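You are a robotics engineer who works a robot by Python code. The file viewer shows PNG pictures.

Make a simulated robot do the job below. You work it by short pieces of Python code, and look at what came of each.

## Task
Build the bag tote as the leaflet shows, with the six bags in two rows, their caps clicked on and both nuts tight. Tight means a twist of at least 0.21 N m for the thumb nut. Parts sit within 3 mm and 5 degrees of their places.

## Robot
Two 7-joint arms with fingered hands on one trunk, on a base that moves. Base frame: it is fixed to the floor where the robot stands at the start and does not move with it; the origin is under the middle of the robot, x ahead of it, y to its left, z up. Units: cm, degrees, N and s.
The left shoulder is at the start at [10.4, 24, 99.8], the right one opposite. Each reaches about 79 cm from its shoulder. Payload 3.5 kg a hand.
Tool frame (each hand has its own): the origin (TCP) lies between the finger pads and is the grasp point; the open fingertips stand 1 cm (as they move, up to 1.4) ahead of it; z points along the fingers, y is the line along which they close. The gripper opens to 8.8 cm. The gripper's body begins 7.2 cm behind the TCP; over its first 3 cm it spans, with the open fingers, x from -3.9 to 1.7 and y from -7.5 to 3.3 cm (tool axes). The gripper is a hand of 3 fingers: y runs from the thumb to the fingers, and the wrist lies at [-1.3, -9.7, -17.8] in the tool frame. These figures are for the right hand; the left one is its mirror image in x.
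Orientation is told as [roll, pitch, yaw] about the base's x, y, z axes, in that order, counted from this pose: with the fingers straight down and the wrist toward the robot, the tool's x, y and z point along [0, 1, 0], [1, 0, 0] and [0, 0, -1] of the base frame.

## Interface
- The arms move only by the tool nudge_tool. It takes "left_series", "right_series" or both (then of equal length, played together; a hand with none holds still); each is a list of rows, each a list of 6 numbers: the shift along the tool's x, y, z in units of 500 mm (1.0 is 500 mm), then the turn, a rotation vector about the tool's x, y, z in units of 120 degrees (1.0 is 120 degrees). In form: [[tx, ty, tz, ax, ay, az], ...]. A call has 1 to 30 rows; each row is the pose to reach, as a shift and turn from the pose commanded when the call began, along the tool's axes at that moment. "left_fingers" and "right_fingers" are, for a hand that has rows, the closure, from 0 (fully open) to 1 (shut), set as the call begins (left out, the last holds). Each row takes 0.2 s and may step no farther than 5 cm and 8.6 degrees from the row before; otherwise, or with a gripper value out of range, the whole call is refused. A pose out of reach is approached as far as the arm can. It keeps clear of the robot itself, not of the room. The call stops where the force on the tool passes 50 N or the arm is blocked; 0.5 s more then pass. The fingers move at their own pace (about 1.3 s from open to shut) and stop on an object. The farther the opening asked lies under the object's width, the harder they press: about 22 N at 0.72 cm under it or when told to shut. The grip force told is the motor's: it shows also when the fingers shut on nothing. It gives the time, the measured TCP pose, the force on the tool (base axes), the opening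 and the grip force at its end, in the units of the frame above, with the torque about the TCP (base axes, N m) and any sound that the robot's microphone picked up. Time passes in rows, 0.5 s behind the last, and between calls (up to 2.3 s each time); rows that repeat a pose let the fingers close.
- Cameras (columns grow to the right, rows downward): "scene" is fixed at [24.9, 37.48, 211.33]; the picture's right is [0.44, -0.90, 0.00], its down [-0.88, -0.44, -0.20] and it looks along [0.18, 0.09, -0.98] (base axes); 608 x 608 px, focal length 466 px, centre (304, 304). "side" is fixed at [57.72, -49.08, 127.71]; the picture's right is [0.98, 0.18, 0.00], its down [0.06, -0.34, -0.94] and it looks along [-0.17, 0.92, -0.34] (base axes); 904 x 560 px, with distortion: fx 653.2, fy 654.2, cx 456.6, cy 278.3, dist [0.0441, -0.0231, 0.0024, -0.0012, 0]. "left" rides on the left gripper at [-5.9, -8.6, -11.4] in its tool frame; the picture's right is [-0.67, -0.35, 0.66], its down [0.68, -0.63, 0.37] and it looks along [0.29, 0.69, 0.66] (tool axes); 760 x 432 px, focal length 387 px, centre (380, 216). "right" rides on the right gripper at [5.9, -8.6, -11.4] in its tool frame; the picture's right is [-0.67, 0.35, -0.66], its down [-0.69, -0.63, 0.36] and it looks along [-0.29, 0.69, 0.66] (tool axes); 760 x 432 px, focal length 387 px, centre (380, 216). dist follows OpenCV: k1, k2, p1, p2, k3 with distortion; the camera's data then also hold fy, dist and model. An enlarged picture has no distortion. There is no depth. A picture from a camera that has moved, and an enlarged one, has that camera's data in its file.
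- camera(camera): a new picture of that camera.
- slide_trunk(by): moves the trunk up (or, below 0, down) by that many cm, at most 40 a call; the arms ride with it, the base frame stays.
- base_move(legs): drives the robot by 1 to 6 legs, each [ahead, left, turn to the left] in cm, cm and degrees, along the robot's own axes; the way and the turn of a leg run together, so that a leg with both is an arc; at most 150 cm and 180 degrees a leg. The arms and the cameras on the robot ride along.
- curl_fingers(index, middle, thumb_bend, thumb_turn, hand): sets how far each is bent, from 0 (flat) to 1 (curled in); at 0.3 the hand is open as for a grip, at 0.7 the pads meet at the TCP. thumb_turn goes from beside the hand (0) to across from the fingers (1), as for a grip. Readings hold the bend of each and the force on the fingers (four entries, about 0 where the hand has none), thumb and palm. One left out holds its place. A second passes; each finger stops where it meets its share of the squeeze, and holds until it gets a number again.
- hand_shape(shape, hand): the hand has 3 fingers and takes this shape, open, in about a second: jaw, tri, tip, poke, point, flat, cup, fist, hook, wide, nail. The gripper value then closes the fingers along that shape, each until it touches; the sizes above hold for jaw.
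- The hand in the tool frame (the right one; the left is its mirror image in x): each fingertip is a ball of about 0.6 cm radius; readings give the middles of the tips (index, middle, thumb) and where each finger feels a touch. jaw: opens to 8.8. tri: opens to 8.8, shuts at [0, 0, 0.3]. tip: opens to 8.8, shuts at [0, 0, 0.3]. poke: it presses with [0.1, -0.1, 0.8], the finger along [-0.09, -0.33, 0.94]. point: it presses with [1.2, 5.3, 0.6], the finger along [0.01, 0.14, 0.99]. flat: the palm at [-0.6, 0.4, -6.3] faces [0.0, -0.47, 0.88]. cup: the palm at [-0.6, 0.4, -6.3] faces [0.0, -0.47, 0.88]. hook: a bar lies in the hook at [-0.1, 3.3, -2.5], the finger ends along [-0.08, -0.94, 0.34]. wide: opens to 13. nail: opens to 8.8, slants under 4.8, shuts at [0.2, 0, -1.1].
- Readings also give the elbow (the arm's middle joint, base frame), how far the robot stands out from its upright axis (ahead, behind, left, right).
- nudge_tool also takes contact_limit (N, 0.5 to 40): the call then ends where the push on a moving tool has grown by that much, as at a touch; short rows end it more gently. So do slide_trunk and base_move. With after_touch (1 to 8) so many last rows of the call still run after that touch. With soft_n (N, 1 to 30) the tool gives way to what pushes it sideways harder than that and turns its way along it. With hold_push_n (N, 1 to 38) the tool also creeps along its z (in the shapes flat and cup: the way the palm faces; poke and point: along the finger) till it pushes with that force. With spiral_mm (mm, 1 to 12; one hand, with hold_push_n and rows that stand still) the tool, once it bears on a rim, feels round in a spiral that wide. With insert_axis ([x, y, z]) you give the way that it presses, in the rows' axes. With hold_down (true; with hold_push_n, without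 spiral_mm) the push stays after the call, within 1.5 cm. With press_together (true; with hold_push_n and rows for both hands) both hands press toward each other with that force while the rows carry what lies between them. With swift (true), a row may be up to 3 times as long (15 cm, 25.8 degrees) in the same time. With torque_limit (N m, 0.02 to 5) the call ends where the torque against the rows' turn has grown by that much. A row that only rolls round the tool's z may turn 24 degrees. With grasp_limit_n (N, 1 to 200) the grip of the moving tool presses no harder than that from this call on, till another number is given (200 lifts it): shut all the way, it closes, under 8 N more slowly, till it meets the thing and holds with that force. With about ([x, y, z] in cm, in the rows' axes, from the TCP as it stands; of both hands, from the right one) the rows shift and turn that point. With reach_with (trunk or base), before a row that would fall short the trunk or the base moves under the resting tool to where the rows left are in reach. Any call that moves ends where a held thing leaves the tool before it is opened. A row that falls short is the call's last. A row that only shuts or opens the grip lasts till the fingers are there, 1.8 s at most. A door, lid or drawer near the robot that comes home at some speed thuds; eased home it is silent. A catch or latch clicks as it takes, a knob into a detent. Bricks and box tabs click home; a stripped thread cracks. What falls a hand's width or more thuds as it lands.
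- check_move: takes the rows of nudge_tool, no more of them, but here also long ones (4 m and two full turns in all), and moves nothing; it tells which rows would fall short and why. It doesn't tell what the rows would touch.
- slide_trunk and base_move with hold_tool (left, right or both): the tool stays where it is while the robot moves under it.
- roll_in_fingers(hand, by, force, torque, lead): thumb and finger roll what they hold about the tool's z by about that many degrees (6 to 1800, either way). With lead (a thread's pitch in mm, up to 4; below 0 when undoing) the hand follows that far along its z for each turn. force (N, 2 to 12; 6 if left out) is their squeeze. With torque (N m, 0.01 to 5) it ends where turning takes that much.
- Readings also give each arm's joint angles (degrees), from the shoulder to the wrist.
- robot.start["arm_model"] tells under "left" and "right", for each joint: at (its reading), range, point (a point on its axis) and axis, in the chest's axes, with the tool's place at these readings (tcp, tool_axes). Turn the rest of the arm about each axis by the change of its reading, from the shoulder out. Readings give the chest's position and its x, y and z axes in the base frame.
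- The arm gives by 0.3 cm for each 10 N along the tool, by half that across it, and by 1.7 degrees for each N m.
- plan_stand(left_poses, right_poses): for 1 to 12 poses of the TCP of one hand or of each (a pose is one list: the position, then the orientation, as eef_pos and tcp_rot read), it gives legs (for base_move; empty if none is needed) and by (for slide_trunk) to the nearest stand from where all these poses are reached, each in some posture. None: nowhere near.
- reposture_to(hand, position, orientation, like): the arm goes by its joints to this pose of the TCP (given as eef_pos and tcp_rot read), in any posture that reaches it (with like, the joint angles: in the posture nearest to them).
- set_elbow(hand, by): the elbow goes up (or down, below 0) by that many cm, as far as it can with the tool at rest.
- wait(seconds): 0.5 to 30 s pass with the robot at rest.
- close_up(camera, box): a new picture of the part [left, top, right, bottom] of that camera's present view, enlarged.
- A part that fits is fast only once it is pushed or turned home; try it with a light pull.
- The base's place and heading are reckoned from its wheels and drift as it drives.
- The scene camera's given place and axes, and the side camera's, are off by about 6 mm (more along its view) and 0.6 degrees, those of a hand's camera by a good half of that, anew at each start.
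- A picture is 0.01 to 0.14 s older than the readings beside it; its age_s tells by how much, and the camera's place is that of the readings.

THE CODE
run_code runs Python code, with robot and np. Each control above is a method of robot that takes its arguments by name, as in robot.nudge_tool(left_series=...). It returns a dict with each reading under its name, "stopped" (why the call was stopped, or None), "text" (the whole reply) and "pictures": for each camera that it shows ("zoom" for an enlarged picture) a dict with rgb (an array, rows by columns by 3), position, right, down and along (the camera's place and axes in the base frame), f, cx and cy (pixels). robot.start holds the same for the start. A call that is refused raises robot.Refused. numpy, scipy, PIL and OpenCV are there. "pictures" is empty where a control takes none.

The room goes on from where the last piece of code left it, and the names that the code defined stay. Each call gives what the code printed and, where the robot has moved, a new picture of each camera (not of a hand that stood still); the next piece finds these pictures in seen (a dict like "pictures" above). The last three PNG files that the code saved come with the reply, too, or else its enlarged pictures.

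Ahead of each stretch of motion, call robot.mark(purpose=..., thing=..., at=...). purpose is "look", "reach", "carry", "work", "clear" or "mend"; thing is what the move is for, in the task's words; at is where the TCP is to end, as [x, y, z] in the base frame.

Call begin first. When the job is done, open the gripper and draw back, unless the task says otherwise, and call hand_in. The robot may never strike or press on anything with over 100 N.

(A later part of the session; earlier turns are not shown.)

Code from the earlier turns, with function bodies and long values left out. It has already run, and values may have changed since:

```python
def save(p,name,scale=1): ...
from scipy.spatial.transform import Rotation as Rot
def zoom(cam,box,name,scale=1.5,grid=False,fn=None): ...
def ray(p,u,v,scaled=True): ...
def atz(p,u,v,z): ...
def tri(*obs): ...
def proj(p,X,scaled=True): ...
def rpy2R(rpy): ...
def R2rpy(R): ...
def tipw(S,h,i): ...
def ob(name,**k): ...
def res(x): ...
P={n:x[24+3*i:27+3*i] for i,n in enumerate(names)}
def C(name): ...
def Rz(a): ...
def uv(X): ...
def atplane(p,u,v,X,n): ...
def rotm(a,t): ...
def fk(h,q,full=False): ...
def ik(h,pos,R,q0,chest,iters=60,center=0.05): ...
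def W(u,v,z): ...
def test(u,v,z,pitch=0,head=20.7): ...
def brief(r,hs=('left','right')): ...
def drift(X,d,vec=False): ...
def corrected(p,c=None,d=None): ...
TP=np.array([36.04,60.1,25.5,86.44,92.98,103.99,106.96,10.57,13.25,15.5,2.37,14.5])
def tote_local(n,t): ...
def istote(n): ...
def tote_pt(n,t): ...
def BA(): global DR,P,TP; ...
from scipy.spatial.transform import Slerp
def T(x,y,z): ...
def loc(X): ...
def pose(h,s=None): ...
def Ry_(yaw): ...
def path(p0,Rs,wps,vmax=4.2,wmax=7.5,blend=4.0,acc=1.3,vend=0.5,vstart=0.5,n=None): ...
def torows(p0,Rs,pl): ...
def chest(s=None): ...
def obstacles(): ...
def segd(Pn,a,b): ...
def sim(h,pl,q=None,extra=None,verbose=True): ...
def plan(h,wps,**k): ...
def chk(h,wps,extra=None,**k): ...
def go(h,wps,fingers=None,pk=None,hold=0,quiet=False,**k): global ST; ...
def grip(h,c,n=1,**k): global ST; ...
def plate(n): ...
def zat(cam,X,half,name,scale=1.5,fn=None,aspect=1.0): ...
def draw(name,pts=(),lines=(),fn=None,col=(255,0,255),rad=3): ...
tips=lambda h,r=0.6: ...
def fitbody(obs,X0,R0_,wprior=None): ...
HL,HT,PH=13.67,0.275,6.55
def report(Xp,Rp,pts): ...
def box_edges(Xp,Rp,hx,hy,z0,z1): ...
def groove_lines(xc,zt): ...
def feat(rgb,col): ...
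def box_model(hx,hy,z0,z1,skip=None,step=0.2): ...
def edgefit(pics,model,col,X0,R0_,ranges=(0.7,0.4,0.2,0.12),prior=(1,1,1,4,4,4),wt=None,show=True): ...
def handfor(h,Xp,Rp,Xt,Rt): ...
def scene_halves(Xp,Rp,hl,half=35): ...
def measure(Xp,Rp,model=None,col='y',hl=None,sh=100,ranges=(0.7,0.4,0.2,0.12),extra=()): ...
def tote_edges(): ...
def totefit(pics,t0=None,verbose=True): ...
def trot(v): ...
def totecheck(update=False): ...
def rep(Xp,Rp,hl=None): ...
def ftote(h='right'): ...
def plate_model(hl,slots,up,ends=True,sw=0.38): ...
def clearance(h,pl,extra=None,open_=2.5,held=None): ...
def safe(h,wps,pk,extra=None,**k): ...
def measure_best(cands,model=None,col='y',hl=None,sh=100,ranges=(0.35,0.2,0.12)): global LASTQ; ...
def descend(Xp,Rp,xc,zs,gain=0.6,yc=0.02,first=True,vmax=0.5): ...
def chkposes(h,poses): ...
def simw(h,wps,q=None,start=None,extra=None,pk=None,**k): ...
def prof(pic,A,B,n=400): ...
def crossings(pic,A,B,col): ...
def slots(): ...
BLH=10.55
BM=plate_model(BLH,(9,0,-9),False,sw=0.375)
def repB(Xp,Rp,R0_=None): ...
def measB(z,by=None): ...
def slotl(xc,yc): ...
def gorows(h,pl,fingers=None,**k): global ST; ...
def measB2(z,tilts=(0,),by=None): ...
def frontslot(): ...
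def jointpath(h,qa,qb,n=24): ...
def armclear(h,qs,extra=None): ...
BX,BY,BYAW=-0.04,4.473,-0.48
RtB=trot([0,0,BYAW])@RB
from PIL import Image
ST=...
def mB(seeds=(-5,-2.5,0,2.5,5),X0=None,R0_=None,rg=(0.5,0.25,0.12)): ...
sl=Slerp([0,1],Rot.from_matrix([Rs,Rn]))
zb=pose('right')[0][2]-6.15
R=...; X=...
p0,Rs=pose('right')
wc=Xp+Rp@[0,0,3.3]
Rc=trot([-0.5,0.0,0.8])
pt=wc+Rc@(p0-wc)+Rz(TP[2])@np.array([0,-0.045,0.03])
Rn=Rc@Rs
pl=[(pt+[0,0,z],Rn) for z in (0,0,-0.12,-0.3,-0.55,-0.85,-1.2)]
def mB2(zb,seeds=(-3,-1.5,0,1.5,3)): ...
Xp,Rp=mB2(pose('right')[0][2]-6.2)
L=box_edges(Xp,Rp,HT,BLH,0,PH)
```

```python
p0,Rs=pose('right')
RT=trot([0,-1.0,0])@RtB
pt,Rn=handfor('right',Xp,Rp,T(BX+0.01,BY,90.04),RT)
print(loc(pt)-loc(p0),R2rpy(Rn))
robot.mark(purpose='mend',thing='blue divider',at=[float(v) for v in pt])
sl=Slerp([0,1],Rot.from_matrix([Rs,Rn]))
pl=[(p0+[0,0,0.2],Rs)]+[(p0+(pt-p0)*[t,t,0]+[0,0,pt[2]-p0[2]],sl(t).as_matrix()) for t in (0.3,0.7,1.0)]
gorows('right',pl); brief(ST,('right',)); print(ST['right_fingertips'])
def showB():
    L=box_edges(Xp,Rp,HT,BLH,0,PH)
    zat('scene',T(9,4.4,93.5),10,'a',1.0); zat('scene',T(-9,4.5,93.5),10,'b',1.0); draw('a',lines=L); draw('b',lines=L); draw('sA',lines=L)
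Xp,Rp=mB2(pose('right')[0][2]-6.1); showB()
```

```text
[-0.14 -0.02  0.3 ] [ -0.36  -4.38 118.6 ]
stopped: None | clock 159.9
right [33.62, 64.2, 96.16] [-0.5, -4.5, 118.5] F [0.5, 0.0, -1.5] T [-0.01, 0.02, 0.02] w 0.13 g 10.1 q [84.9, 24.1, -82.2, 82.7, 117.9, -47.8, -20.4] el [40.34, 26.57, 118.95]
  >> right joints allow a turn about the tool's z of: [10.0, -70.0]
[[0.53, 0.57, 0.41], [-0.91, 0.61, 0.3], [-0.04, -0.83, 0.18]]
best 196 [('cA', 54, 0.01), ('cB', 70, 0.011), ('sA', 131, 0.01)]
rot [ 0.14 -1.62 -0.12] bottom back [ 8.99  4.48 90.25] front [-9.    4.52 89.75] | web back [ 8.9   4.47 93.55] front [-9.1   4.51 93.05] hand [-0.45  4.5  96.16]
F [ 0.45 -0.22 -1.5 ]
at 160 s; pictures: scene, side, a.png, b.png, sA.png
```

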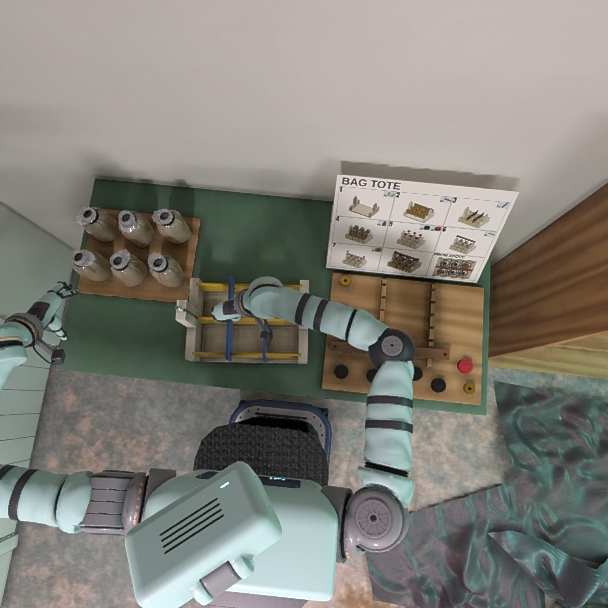

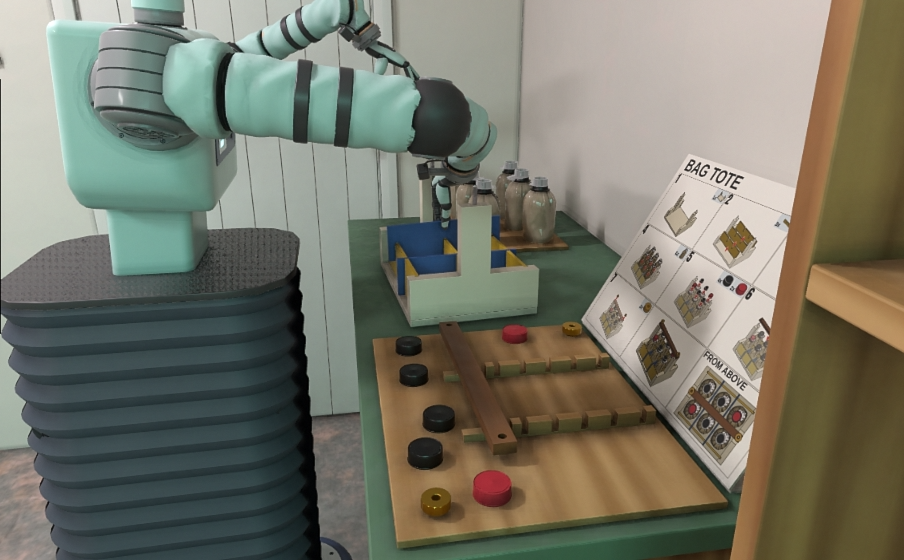

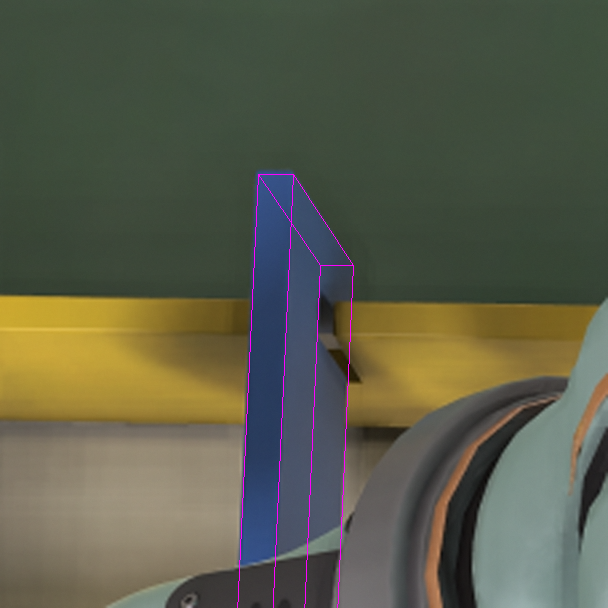

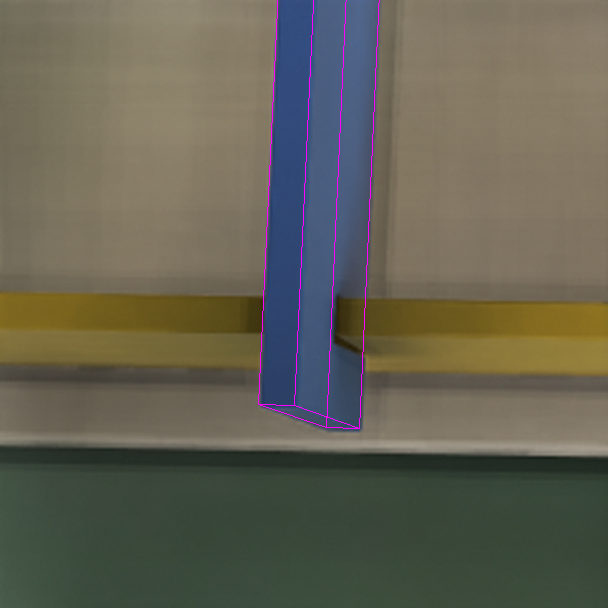

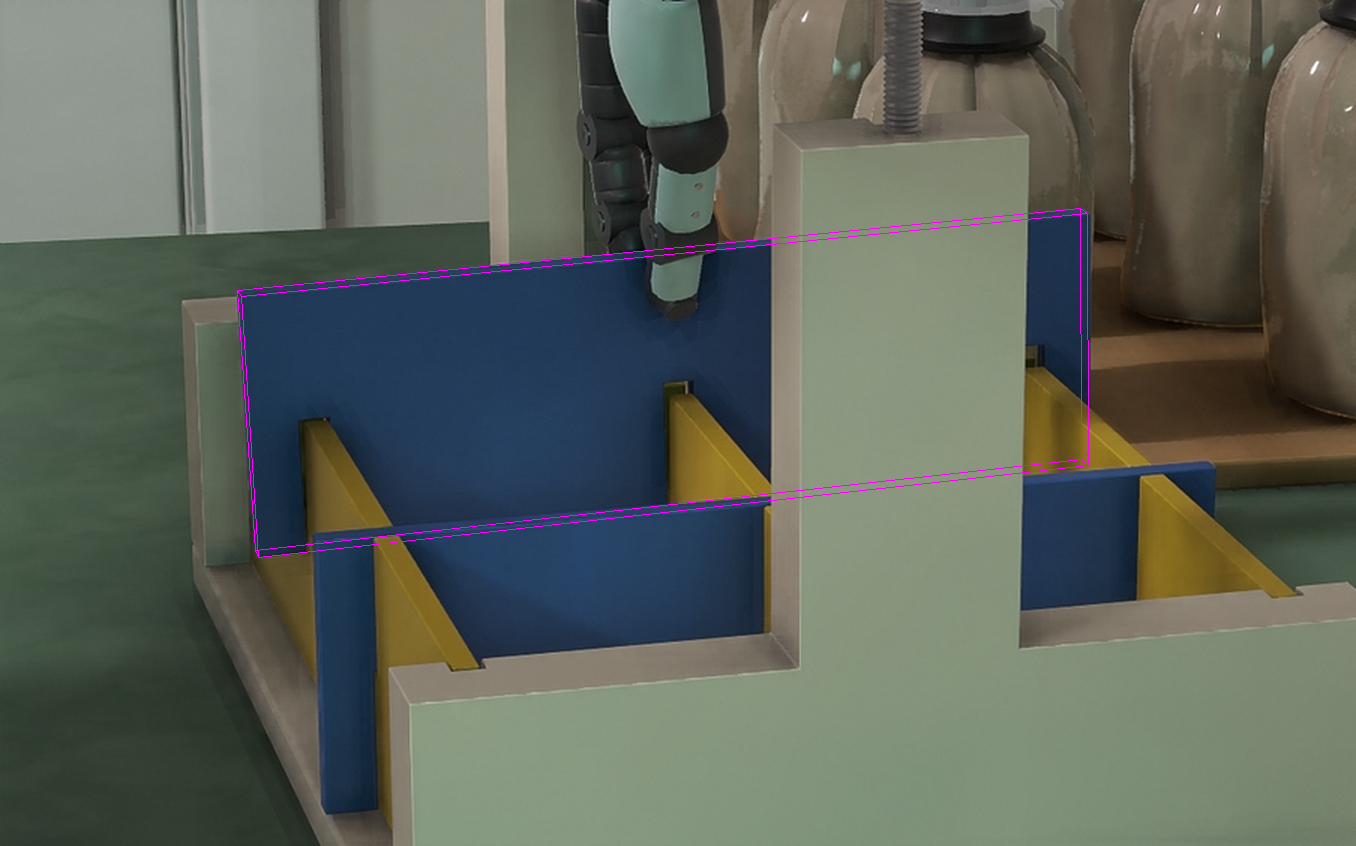

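```python
p0,Rs=pose('right')
d=Rz(TP[2])@np.array([-0.02,-0.015,0]); bc=Xp+Rp@[0,0,1.0]
robot.mark(purpose='carry',thing='blue divider',at=[float(v) for v in p0+[0,0,-1.4]])
pl=[]
for z,a in ((-0.12,0),(-0.27,0),(-0.45,0),(-0.65,0.2),(-0.9,0.6),(-1.15,1.0),(-1.4,1.2)):
    Rc=trot([0,a,0]); pl.append((bc+Rc@(p0-bc)+d+[0,0,z],Rc@Rs))
gorows('right',pl,contact_limit=3); brief(ST,('right',)); print(ST['right_fingertips'])
Xp,Rp=mB2(pose('right')[0][2]-6.15); showB()
```

```text
stopped: stopped in row 5 (right hand): the force on the tool changed by as much as was asked; the commanded pose now lies on the row's line, as far along as the tool got | clock 161.4
right [33.73, 64.14, 95.91] [-0.5, -4.5, 118.5] F [0.6, 1.1, -0.2] T [0.0, 0.03, -0.02] w 0.13 g 10.1 q [84.5, 24.0, -82.1, 82.5, 117.7, -47.8, -20.6] el [40.57, 26.57, 119.11]
  >> right joints allow a turn about the tool's z of: [10.0, -70.0] | stopped in row 5 (right hand): the force on the tool changed by as much as was asked; the commanded pose now lies on the row's line, as far along as the tool got
[[0.53, 0.57, 0.41], [-0.91, 0.61, 0.3], [-0.04, -0.83, 0.18]]
best 178 [('cA', 46, 0.011), ('cB', 57, 0.006), ('sA', 124, 0.011)]
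rot [ 0.36  0.3  -0.07] bottom back [ 8.87  4.47 89.64] front [-9.13  4.49 89.73] | web back [ 8.89  4.45 92.94] front [-9.11  4.47 93.03] hand [-0.37  4.4  95.91]
F [ 1.02  0.72 -0.2 ]
at 161 s; pictures: scene, right, side, a.png, b.png, sA.png
```

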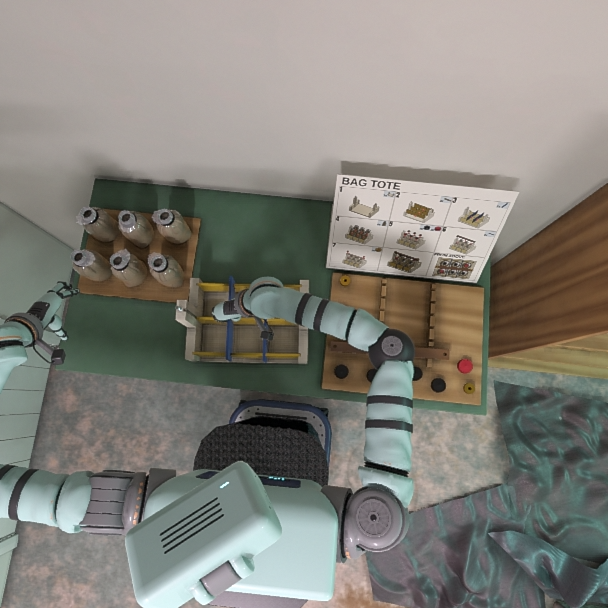

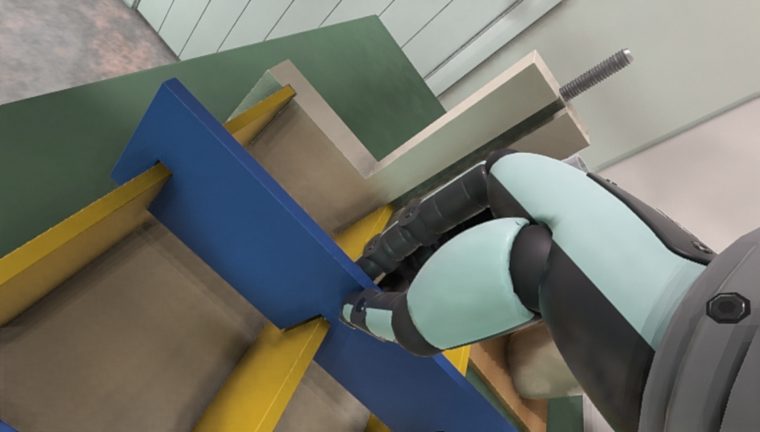

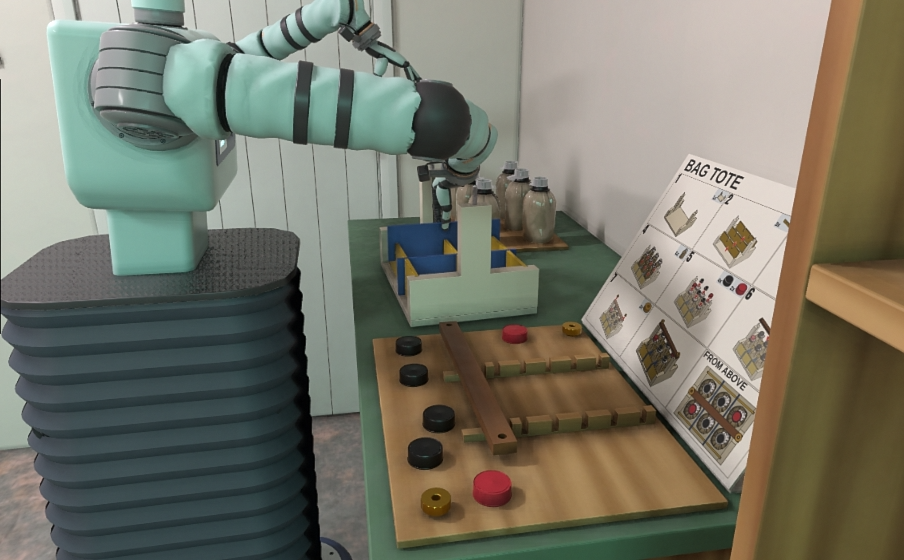

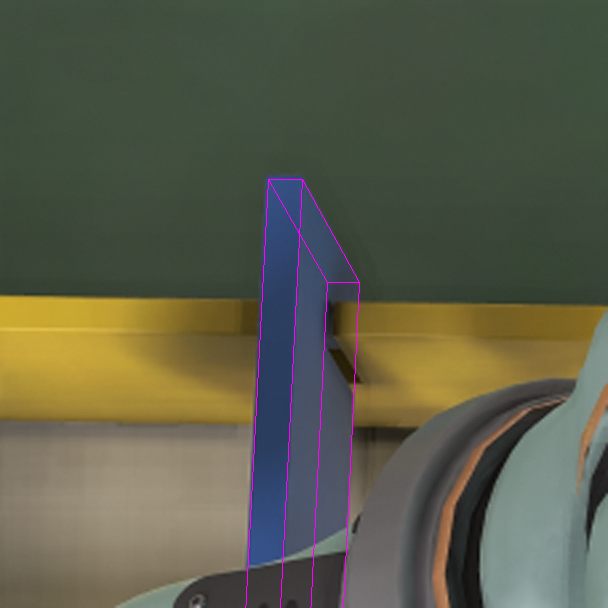

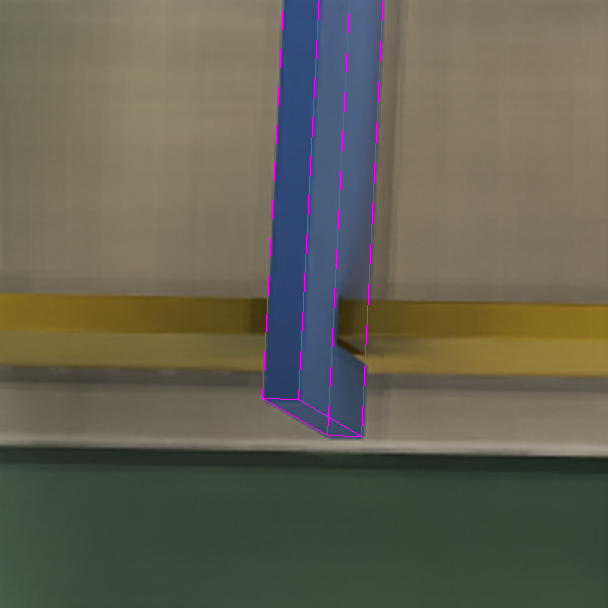

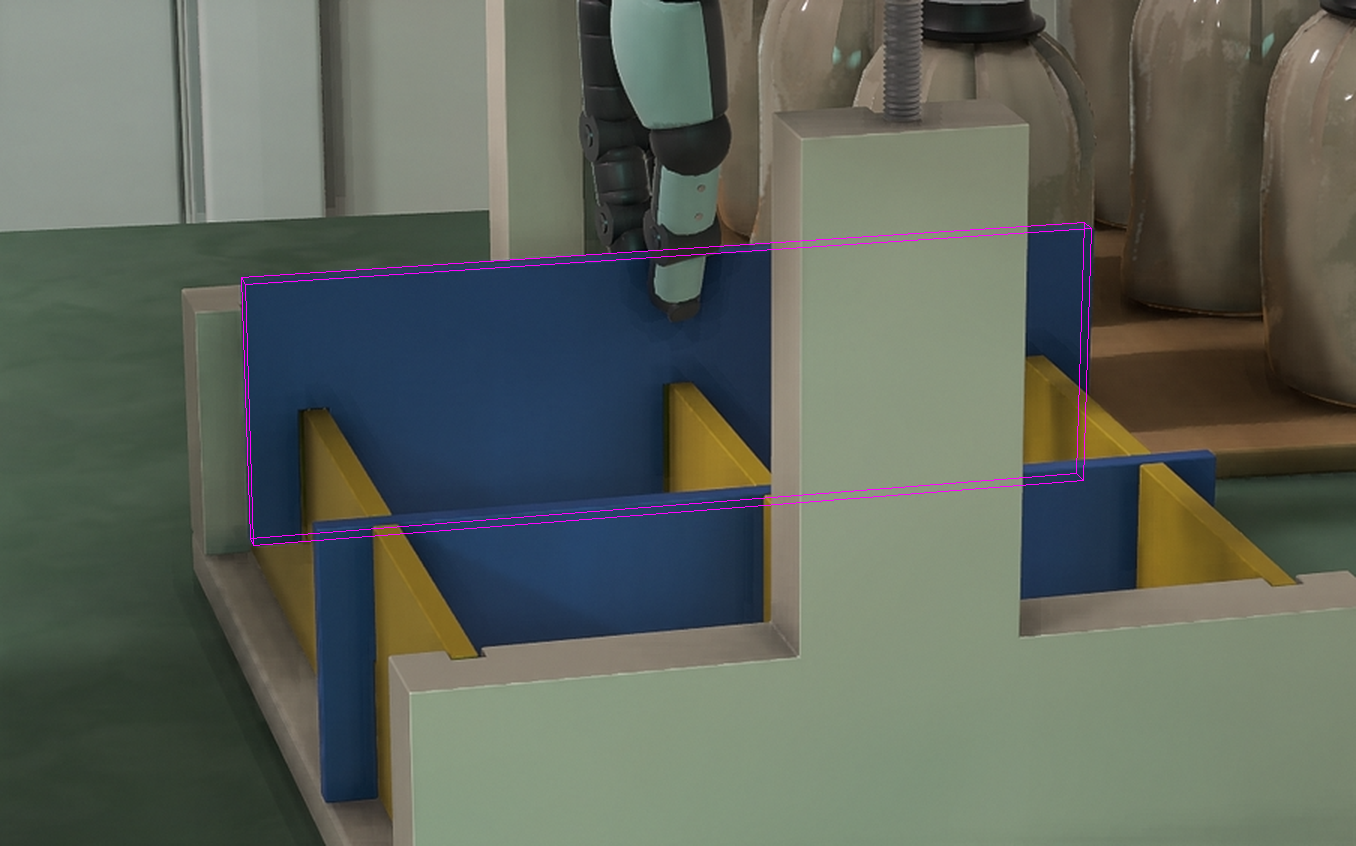

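```python
p0,Rs=pose('right')
d=Rz(TP[2])@np.array([0.10,0.11,0])
robot.mark(purpose='carry',thing='blue divider',at=[float(v) for v in p0+[0,0,-1.2]])
pl=[(p0+d*t+[0,0,z],Rs) for t,z in ((0.7,0.0),(1,0.0),(1,-0.05),(1,-0.2),(1,-0.45),(1,-0.8),(1,-1.2))]
gorows('right',pl,contact_limit=3); brief(ST,('right',)); print(ST['right_fingertips'])
Xp,Rp=mB2(pose('right')[0][2]-6.2); showB()
```

```text
stopped: None | clock 163.2
right [33.7, 64.21, 94.4] [-0.5, -4.5, 118.5] F [-0.3, -0.3, -0.8] T [0.01, 0.01, -0.03] w 0.16 g 10.2 q [83.1, 23.1, -82.4, 81.3, 116.7, -47.2, -21.6] el [40.35, 26.72, 117.62]
  >> right joints allow a turn about the tool's z of: [10.0, -70.0]
[[0.53, 0.57, 0.41], [-0.91, 0.61, 0.3], [-0.04, -0.83, 0.18]]
best 176 [('cA', 41, 0.011), ('cB', 53, 0.007), ('sA', 112, 0.007)]
rot [-1.85 -1.12 -0.24] bottom back [ 8.96  4.31 88.58] front [-9.04  4.38 88.23] | web back [ 8.89  4.41 91.88] front [-9.1   4.48 91.53] hand [-0.37  4.47 94.4 ]
F [-0.4  -0.14 -0.8 ]
at 163 s; pictures: scene, right, side, a.png, b.png, sA.png
```

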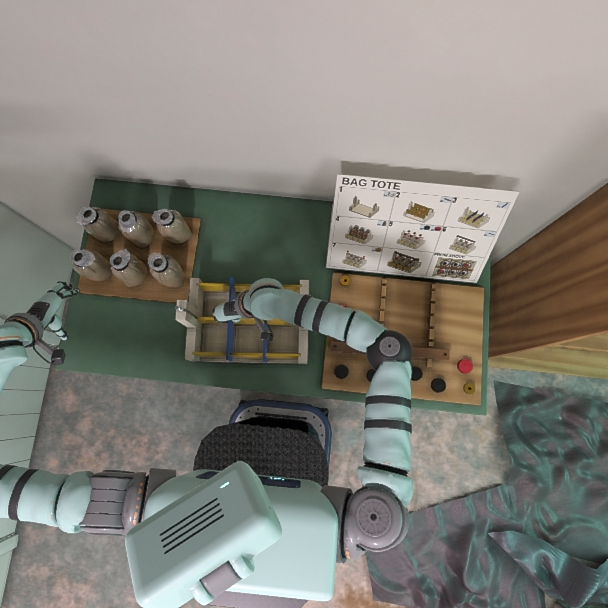

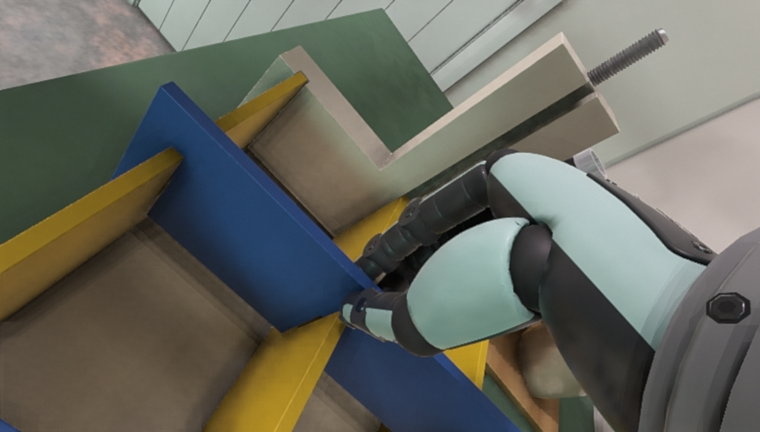

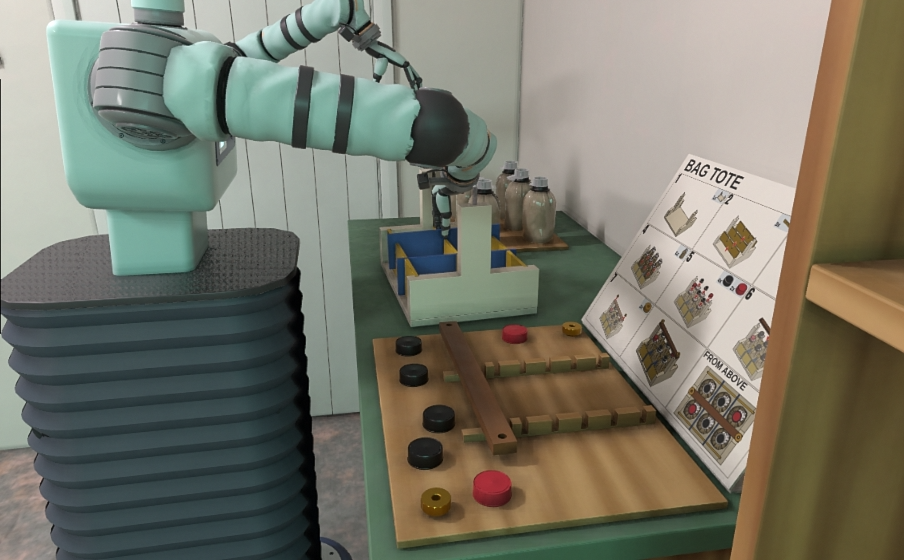

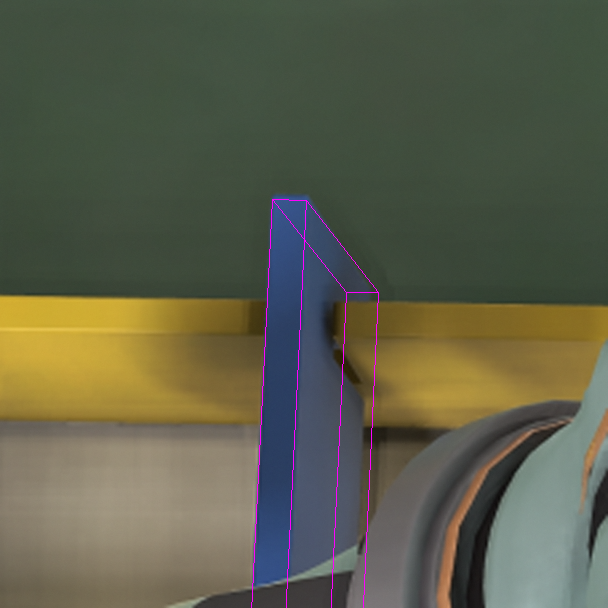

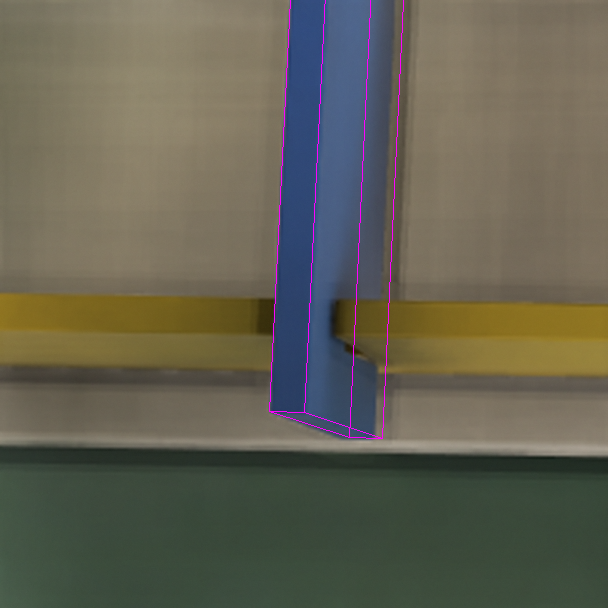

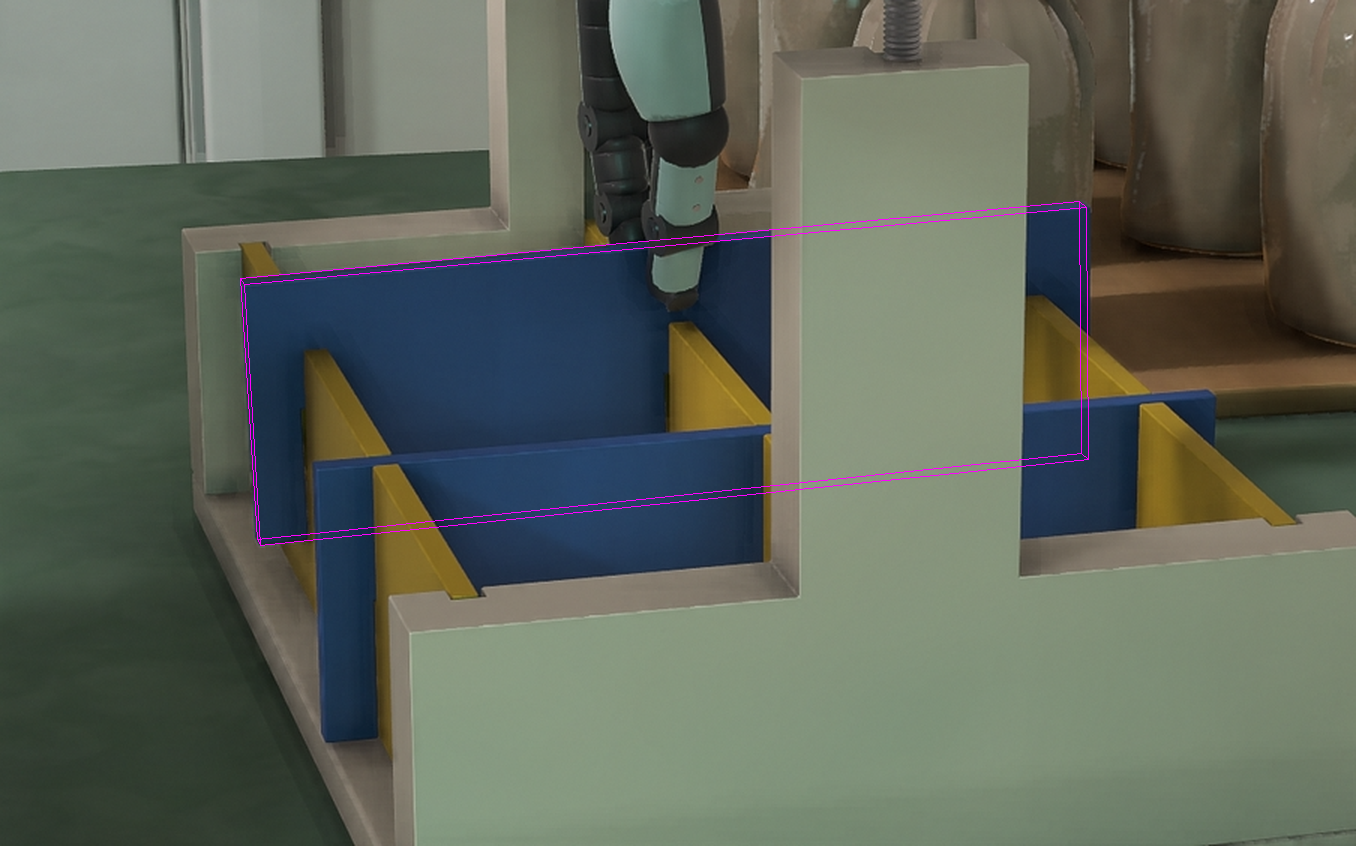

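```python
p0,Rs=pose('right')
robot.mark(purpose='clear',thing='blue divider',at=[float(v) for v in p0])
grip('right',0.76)
X,R=measure_best([(T(BX,BY,86.5),trot([a,0,0])@RtB) for a in (0,1)],model=BM,col='b',hl=BLH,sh=90,ranges=(0.2,0.12,0.08)); repB(X,R)
draw('sA',lines=box_edges(X,R,HT,BLH,0,PH))
print(totecheck())
zat('side',T(-6,17,98),70,'bags',1.5)
zoom('scene',[60,185,210,315],'bagsT',1.5)
```

```text
stopped: None | clock 164.5
right [33.73, 64.21, 94.35] [-0.5, -4.5, 118.5] F [0.2, 0.2, -0.9] T [-0.01, 0.02, 0.01] w 1.92 g 0.1 q [83.0, 23.0, -82.3, 81.2, 116.8, -47.2, -21.7] el [40.63, 26.94, 117.81]
  >> right joints allow a turn about the tool's z of: [10.0, -70.0]
tips [[0.51, 1.64, 0.41], [-0.91, 1.69, 0.31], [0.0, -1.72, 0.24]] ff [0.1, 0.1, 0.0, 0.1, 0.0, 0.0]
best 161 [('cA', 32, 0.003), ('cB', 48, 0.004), ('sA', 94, 0.007)]
rot [-1.03  0.05 -0.39] bottom back [ 8.85  4.29 86.47] front [-9.15  4.41 86.49] | web back [ 8.85  4.35 89.77] front [-9.15  4.47 89.79] hand [-0.34  4.46 94.35]
tote [35.99 60.37 26.1 ] 83 med 0.017 shift in tote axes [-0.    0.02] -0.01
[35.99 60.37 26.1 ]
at 165 s; pictures: scene, right, side, sA.png, bags.png, bagsT.png
```

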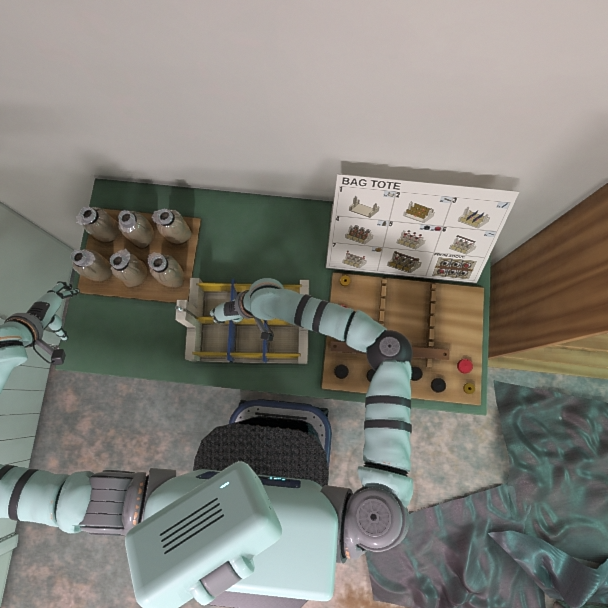

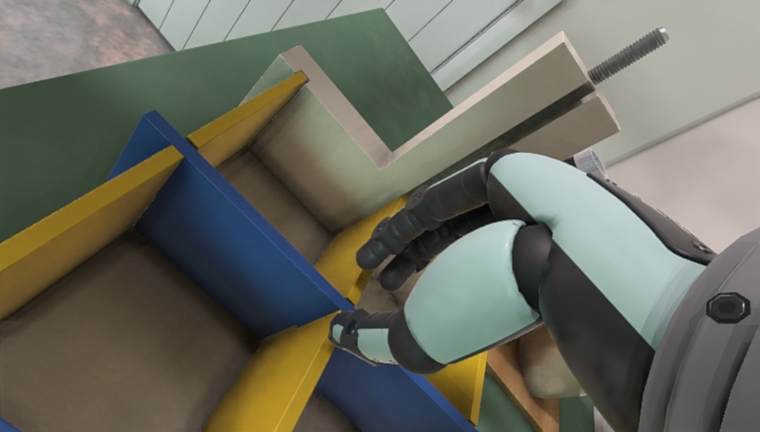

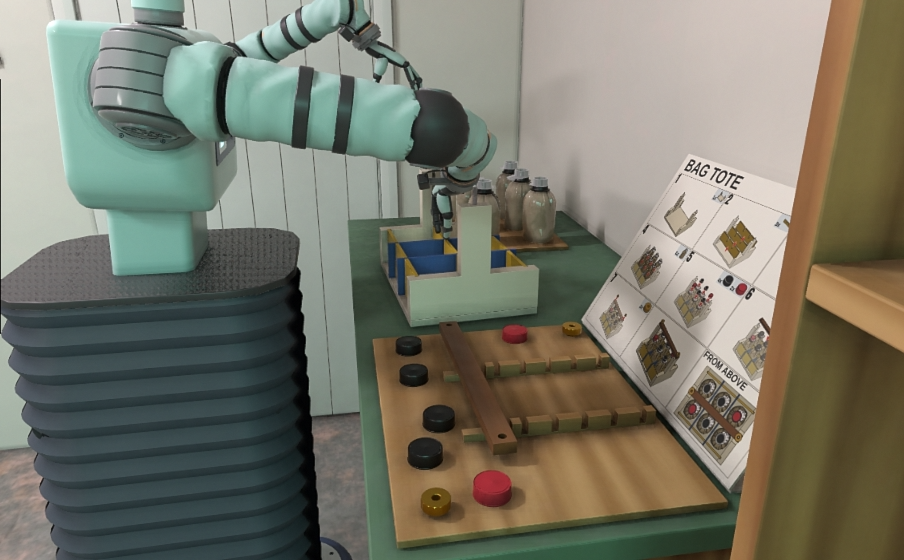

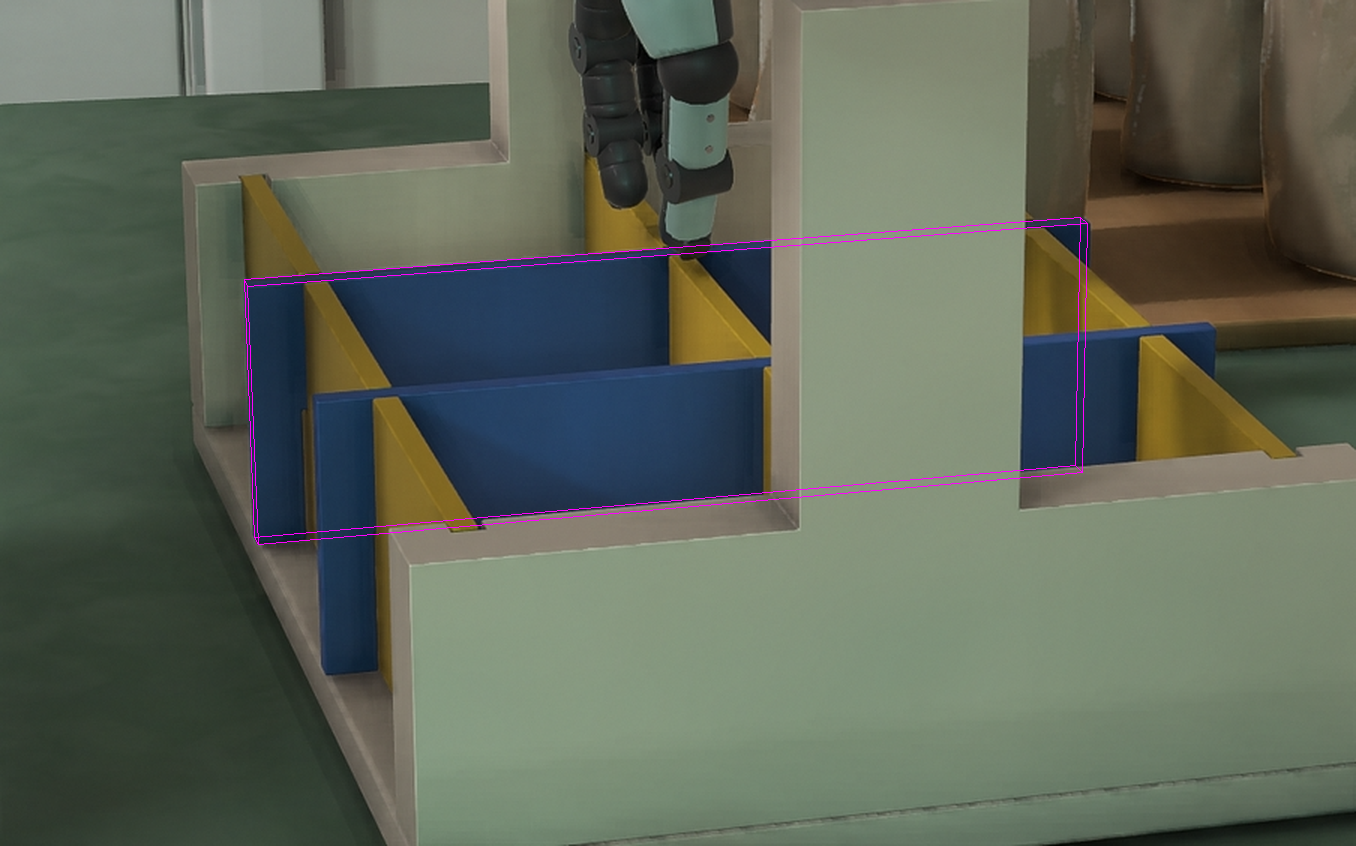

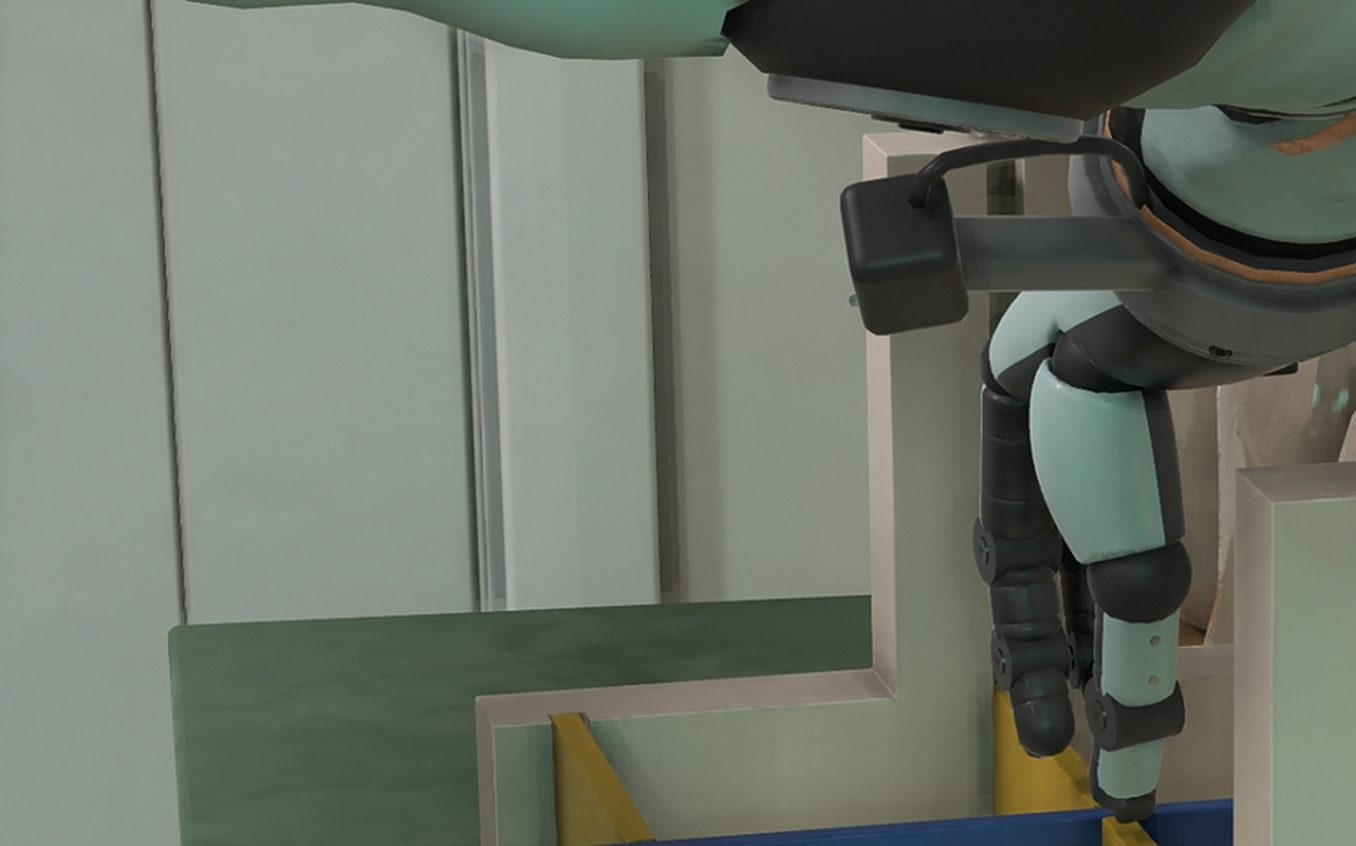

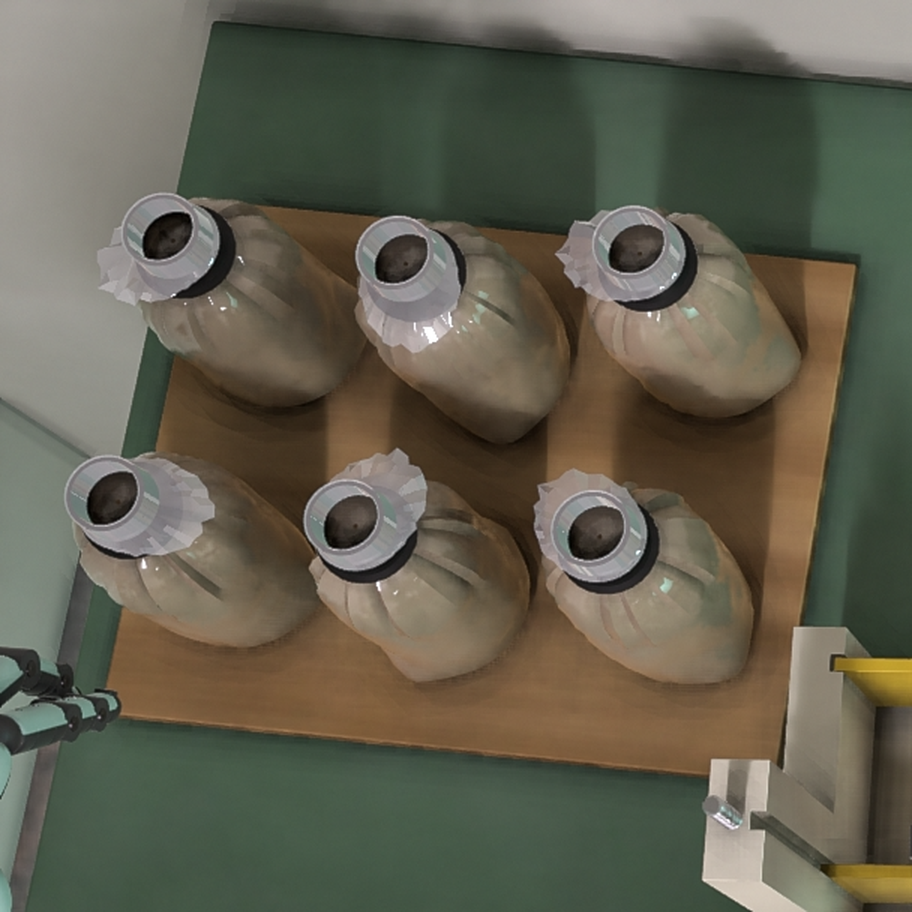

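```python
for k in P:
    if k.startswith(('bag','cap','hole','nut')): print(k,np.round(P[k],2),loc(P[k]))
AM=robot.start['arm_model']
print([j['range'] for j in AM['left']['joints']] if 'joints' in AM['left'] else AM['left'])
cp,cR=chest()
for h in ('left','right'):
    pp,RR,pts,_=fk(h,np.array(ST[h+'_joint angles']),True); print(h,[loc(cp+cR@p).round(1) for p in pts], loc(cp+cR@pp),loc(ST[h+'_eef_pos']))
```

```text
bagBL [ 40.76 108.76  99.61] [25.57 41.37 99.61]
bagBM [44.32 99.47 99.59] [24.69 31.47 99.59]
bagBR [49.26 90.91 99.6 ] [25.35 21.6  99.6 ]
bagFL [ 29.95 104.61  99.6 ] [14.05 42.4  99.6 ]
bagFM [33.55 95.29 99.61] [13.17 32.45 99.61]
bagFR [37.78 86.03 99.6 ] [12.9  22.28 99.6 ]
capk1 [35.42 32.8  87.38] [-12.64 -24.49  87.38]
capk2 [38.3  24.64 87.38] [-13.65 -33.08  87.38]
capk3 [43.75 15.21 87.38] [-12.91 -43.95  87.38]
capk4 [43.79  8.44 87.38] [-15.85 -50.04  87.38]
capr1 [49.85 39.63 87.37] [  3.32 -24.7   87.37]
capr2 [51.57  4.22 87.37] [-10.72 -57.26  87.37]
holeL [40.44 37.23 88.34] [ -6.19 -22.72  88.34]
holeR [51.73 10.46 88.34] [ -7.83 -51.73  88.34]
nutL [58.16 42.75 87.33] [ 12.15 -25.56  87.33]
nutR [46.71  0.86 87.33] [-16.57 -58.13  87.33]
{'at': [-5.49, 105.45, 86.35, 99.36, 161.75, -145.88, 85.04], 'range': [[-66.0, 170.0], [-23.0, 147.0], [-147.0, 147.0], [2.0, 144.0], [-164.0, 164.0], [-164.0, 164.0], [-172.0, 172.0]], 'point': [[3.65, 17.14, 0.07], [3.45, 23.87, 0.09], [3.41, 32.58, 2.51], [3.77, 52.12, 10.91], [5.25, 50.92, 20.31], [8.25, 42.81, 37.72], [12.82, 42.83, 34.66]], 'axis': [[0.0014, -0.9549, -0.297], [0.9957, 0.0289, -0.0882], [0.0042, -0.9634, -0.2681], [0.9878, 0.0458, -0.1491], [-0.1545, 0.4173, -0.8955], [-0.8953, -0.075, -0.439], [-0.8311, -0.0024, 0.5561]], 'slides': [False, False, False, False, False, False, False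], 'tcp': [23.25, 41.6, 24.11], 'tool_axes': [[-0.0014, 1.0, 0.0023], [0.9443, 0.0006, 0.3291], [0.3291, 0.0026, -0.9443]]}
left [array([-39.5,  12.5, 121.7]), array([-39.3,  19.2, 121.7]), array([-39.1,  28.2, 121.5]), array([-36.1,  49.3, 122.2]), array([-27.8,  46.8, 126.3]), array([-13.3,  36.2, 133.9]), array([-10. ,  36. , 129.5])] [ -3.75  34.21 116.09] [ -3.41  34.27 115.74]
right [array([-42.2, -22. , 121.7]), array([-40.6, -28.4, 123.2]), array([-31.9, -30.3, 121.8]), array([-11. , -31.9, 118. ]), array([ -5.4, -24.5, 115.8]), array([  1. ,  -6.6, 111.8]), array([  0.9,  -2.9, 107.7])] [-0.6   4.48 94.83] [-0.34  4.46 94.35]
at 165 s; pictures: none, as the robot has not moved
```

```python
CELL={'FL':(-4.54,8.99),'FM':(-4.54,0),'FR':(-4.54,-8.99),'BL':(4.46,8.99),'BM':(4.46,0),'BR':(4.46,-8.99)}
def simq(h,pl,q):
    ch=chest(); mm=999; qs=[]; me=0
    for p,R in pl:
        q,e,m,pts=ik(h,p,R,q,ch,iters=9,center=0.03); mm=min(mm,m); qs.append(q); me=max(me,e)
    return q,mm,me,pts,qs
qL=np.array(ST['left_joint angles'],float); pL,RL=pose('left')
for yaw in (21,0,-20,-40):
    print('yaw',yaw)
    R=Ry_(yaw)
    b=P['bagFR']
    pl=path(pL,RL,[(b+[0,0,6],R),(b+[0,0,-0.9],R)]); q,mm,me,pts,_=simq('left',pl,qL); print(' pick',q.round(),round(mm),round(me,2),loc(pts[3]).round())
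    for c in ('FL','FR','BL'):
        cx,cy=CELL[c]
        pl2=path(pl[-1][0],R,[(b+[0,0,10],R),(T(9,cy+2,109),R),(T(cx,cy,109),R),(T(cx,cy,99.4),R)])
        print('  ',c,end=' '); sim('left',pl2,q=q)
```

```text
yaw 21
 pick [ 44.  64. -35. 101.  74. -81.  64.] 22 0.0 [-19.  42. 114.]
   FL sim q [  59.   65.  -62.  141.   75. -108.  121.] margin 1 err 0.0 elbow uv [ 35.  82. 117.] {('cam', 'postL'): np.float64(3.9), ('palm', 'postL'): np.float64(1.7)}
   FR sim q [  90.   31.  -85.  119.   84. -111.  145.] margin 23 err 0.0 elbow uv [ 46.  63. 123.] {('cam', 'postL'): np.float64(4.0), ('palm', 'postR'): np.float64(2.4)}
   BL sim q [ 57.  59. -54. 122.  73. -99. 102.] margin 21 err 0.0 elbow uv [ 37.  80. 115.] {('wrist', 'postL'): np.float64(2.4), ('cam', 'postL'): np.float64(3.9), ('palm', 'postL'): np.float64(2.4)}
yaw 0
 pick [ 41.  63. -29.  96.  86. -74.  31.] 23 0.0 [-20.  42. 113.]
   FL sim q [ 45.  67. -47. 140.  72. -90.  84.] margin 3 err 0.0 elbow uv [ 31.  84. 115.] {('palm', 'postL'): np.float64(2.2)}
   FR sim q [  75.   35.  -72.  122.   73. -103.  112.] margin 20 err 0.0 elbow uv [ 45.  68. 117.] {('palm', 'postR'): np.float64(1.9)}
   BL sim q [ 49.  60. -45. 120.  75. -84.  68.] margin 23 err 0.0 elbow uv [ 34.  81. 113.] {('wrist', 'postL'): np.float64(1.4), ('palm', 'postL'): np.float64(1.5)}
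yaw -20
 pick [ 42.  60. -26.  88. 103. -78.   2.] 23 0.0 [-19.  41. 112.]
   FL sim q [ 38.  67. -37. 135.  81. -78.  51.] margin 8 err 0.0 elbow uv [ 30.  85. 113.] {('palm', 'postL'): np.float64(2.5)}
   FR sim q [ 67.  38. -63. 122.  72. -90.  79.] margin 21 err 0.0 elbow uv [ 43.  70. 113.] {('palm', 'postR'): np.float64(1.4)}
   BL sim q [ 45.  59. -38. 115.  87. -78.  36.] margin 28 err 0.0 elbow uv [ 33.  82. 112.] {('wrist', 'postL'): np.float64(1.2), ('palm', 'postL'): np.float64(1.4)}
yaw -40
 pick [ 45.  55. -23.  77. 117. -92. -19.] 23 0.0 [-17.  39. 111.]
   FL sim q [ 35.  63. -30. 128.  97. -79.  21.] margin 15 err 0.0 elbow uv [ 29.  84. 111.] {('wrist', 'postL'): np.float64(3.6), ('palm', 'postL'): np.float64(2.5)}
   FR sim q [ 60.  37. -55. 117.  81. -84.  47.] margin 25 err 0.0 elbow uv [ 41.  71. 111.] {('palm', 'postR'): np.float64(1.1)}
   BL sim q [ 44.  54. -31. 107. 102. -83.   9.] margin 36 err 0.0 elbow uv [ 34.  80. 110.] {('wrist', 'postL'): np.float64(2.0), ('cam', 'postL'): np.float64(3.5), ('palm', 'postL'): np.float64(2.2)}
at 165 s; pictures: none, as the robot has not moved
```

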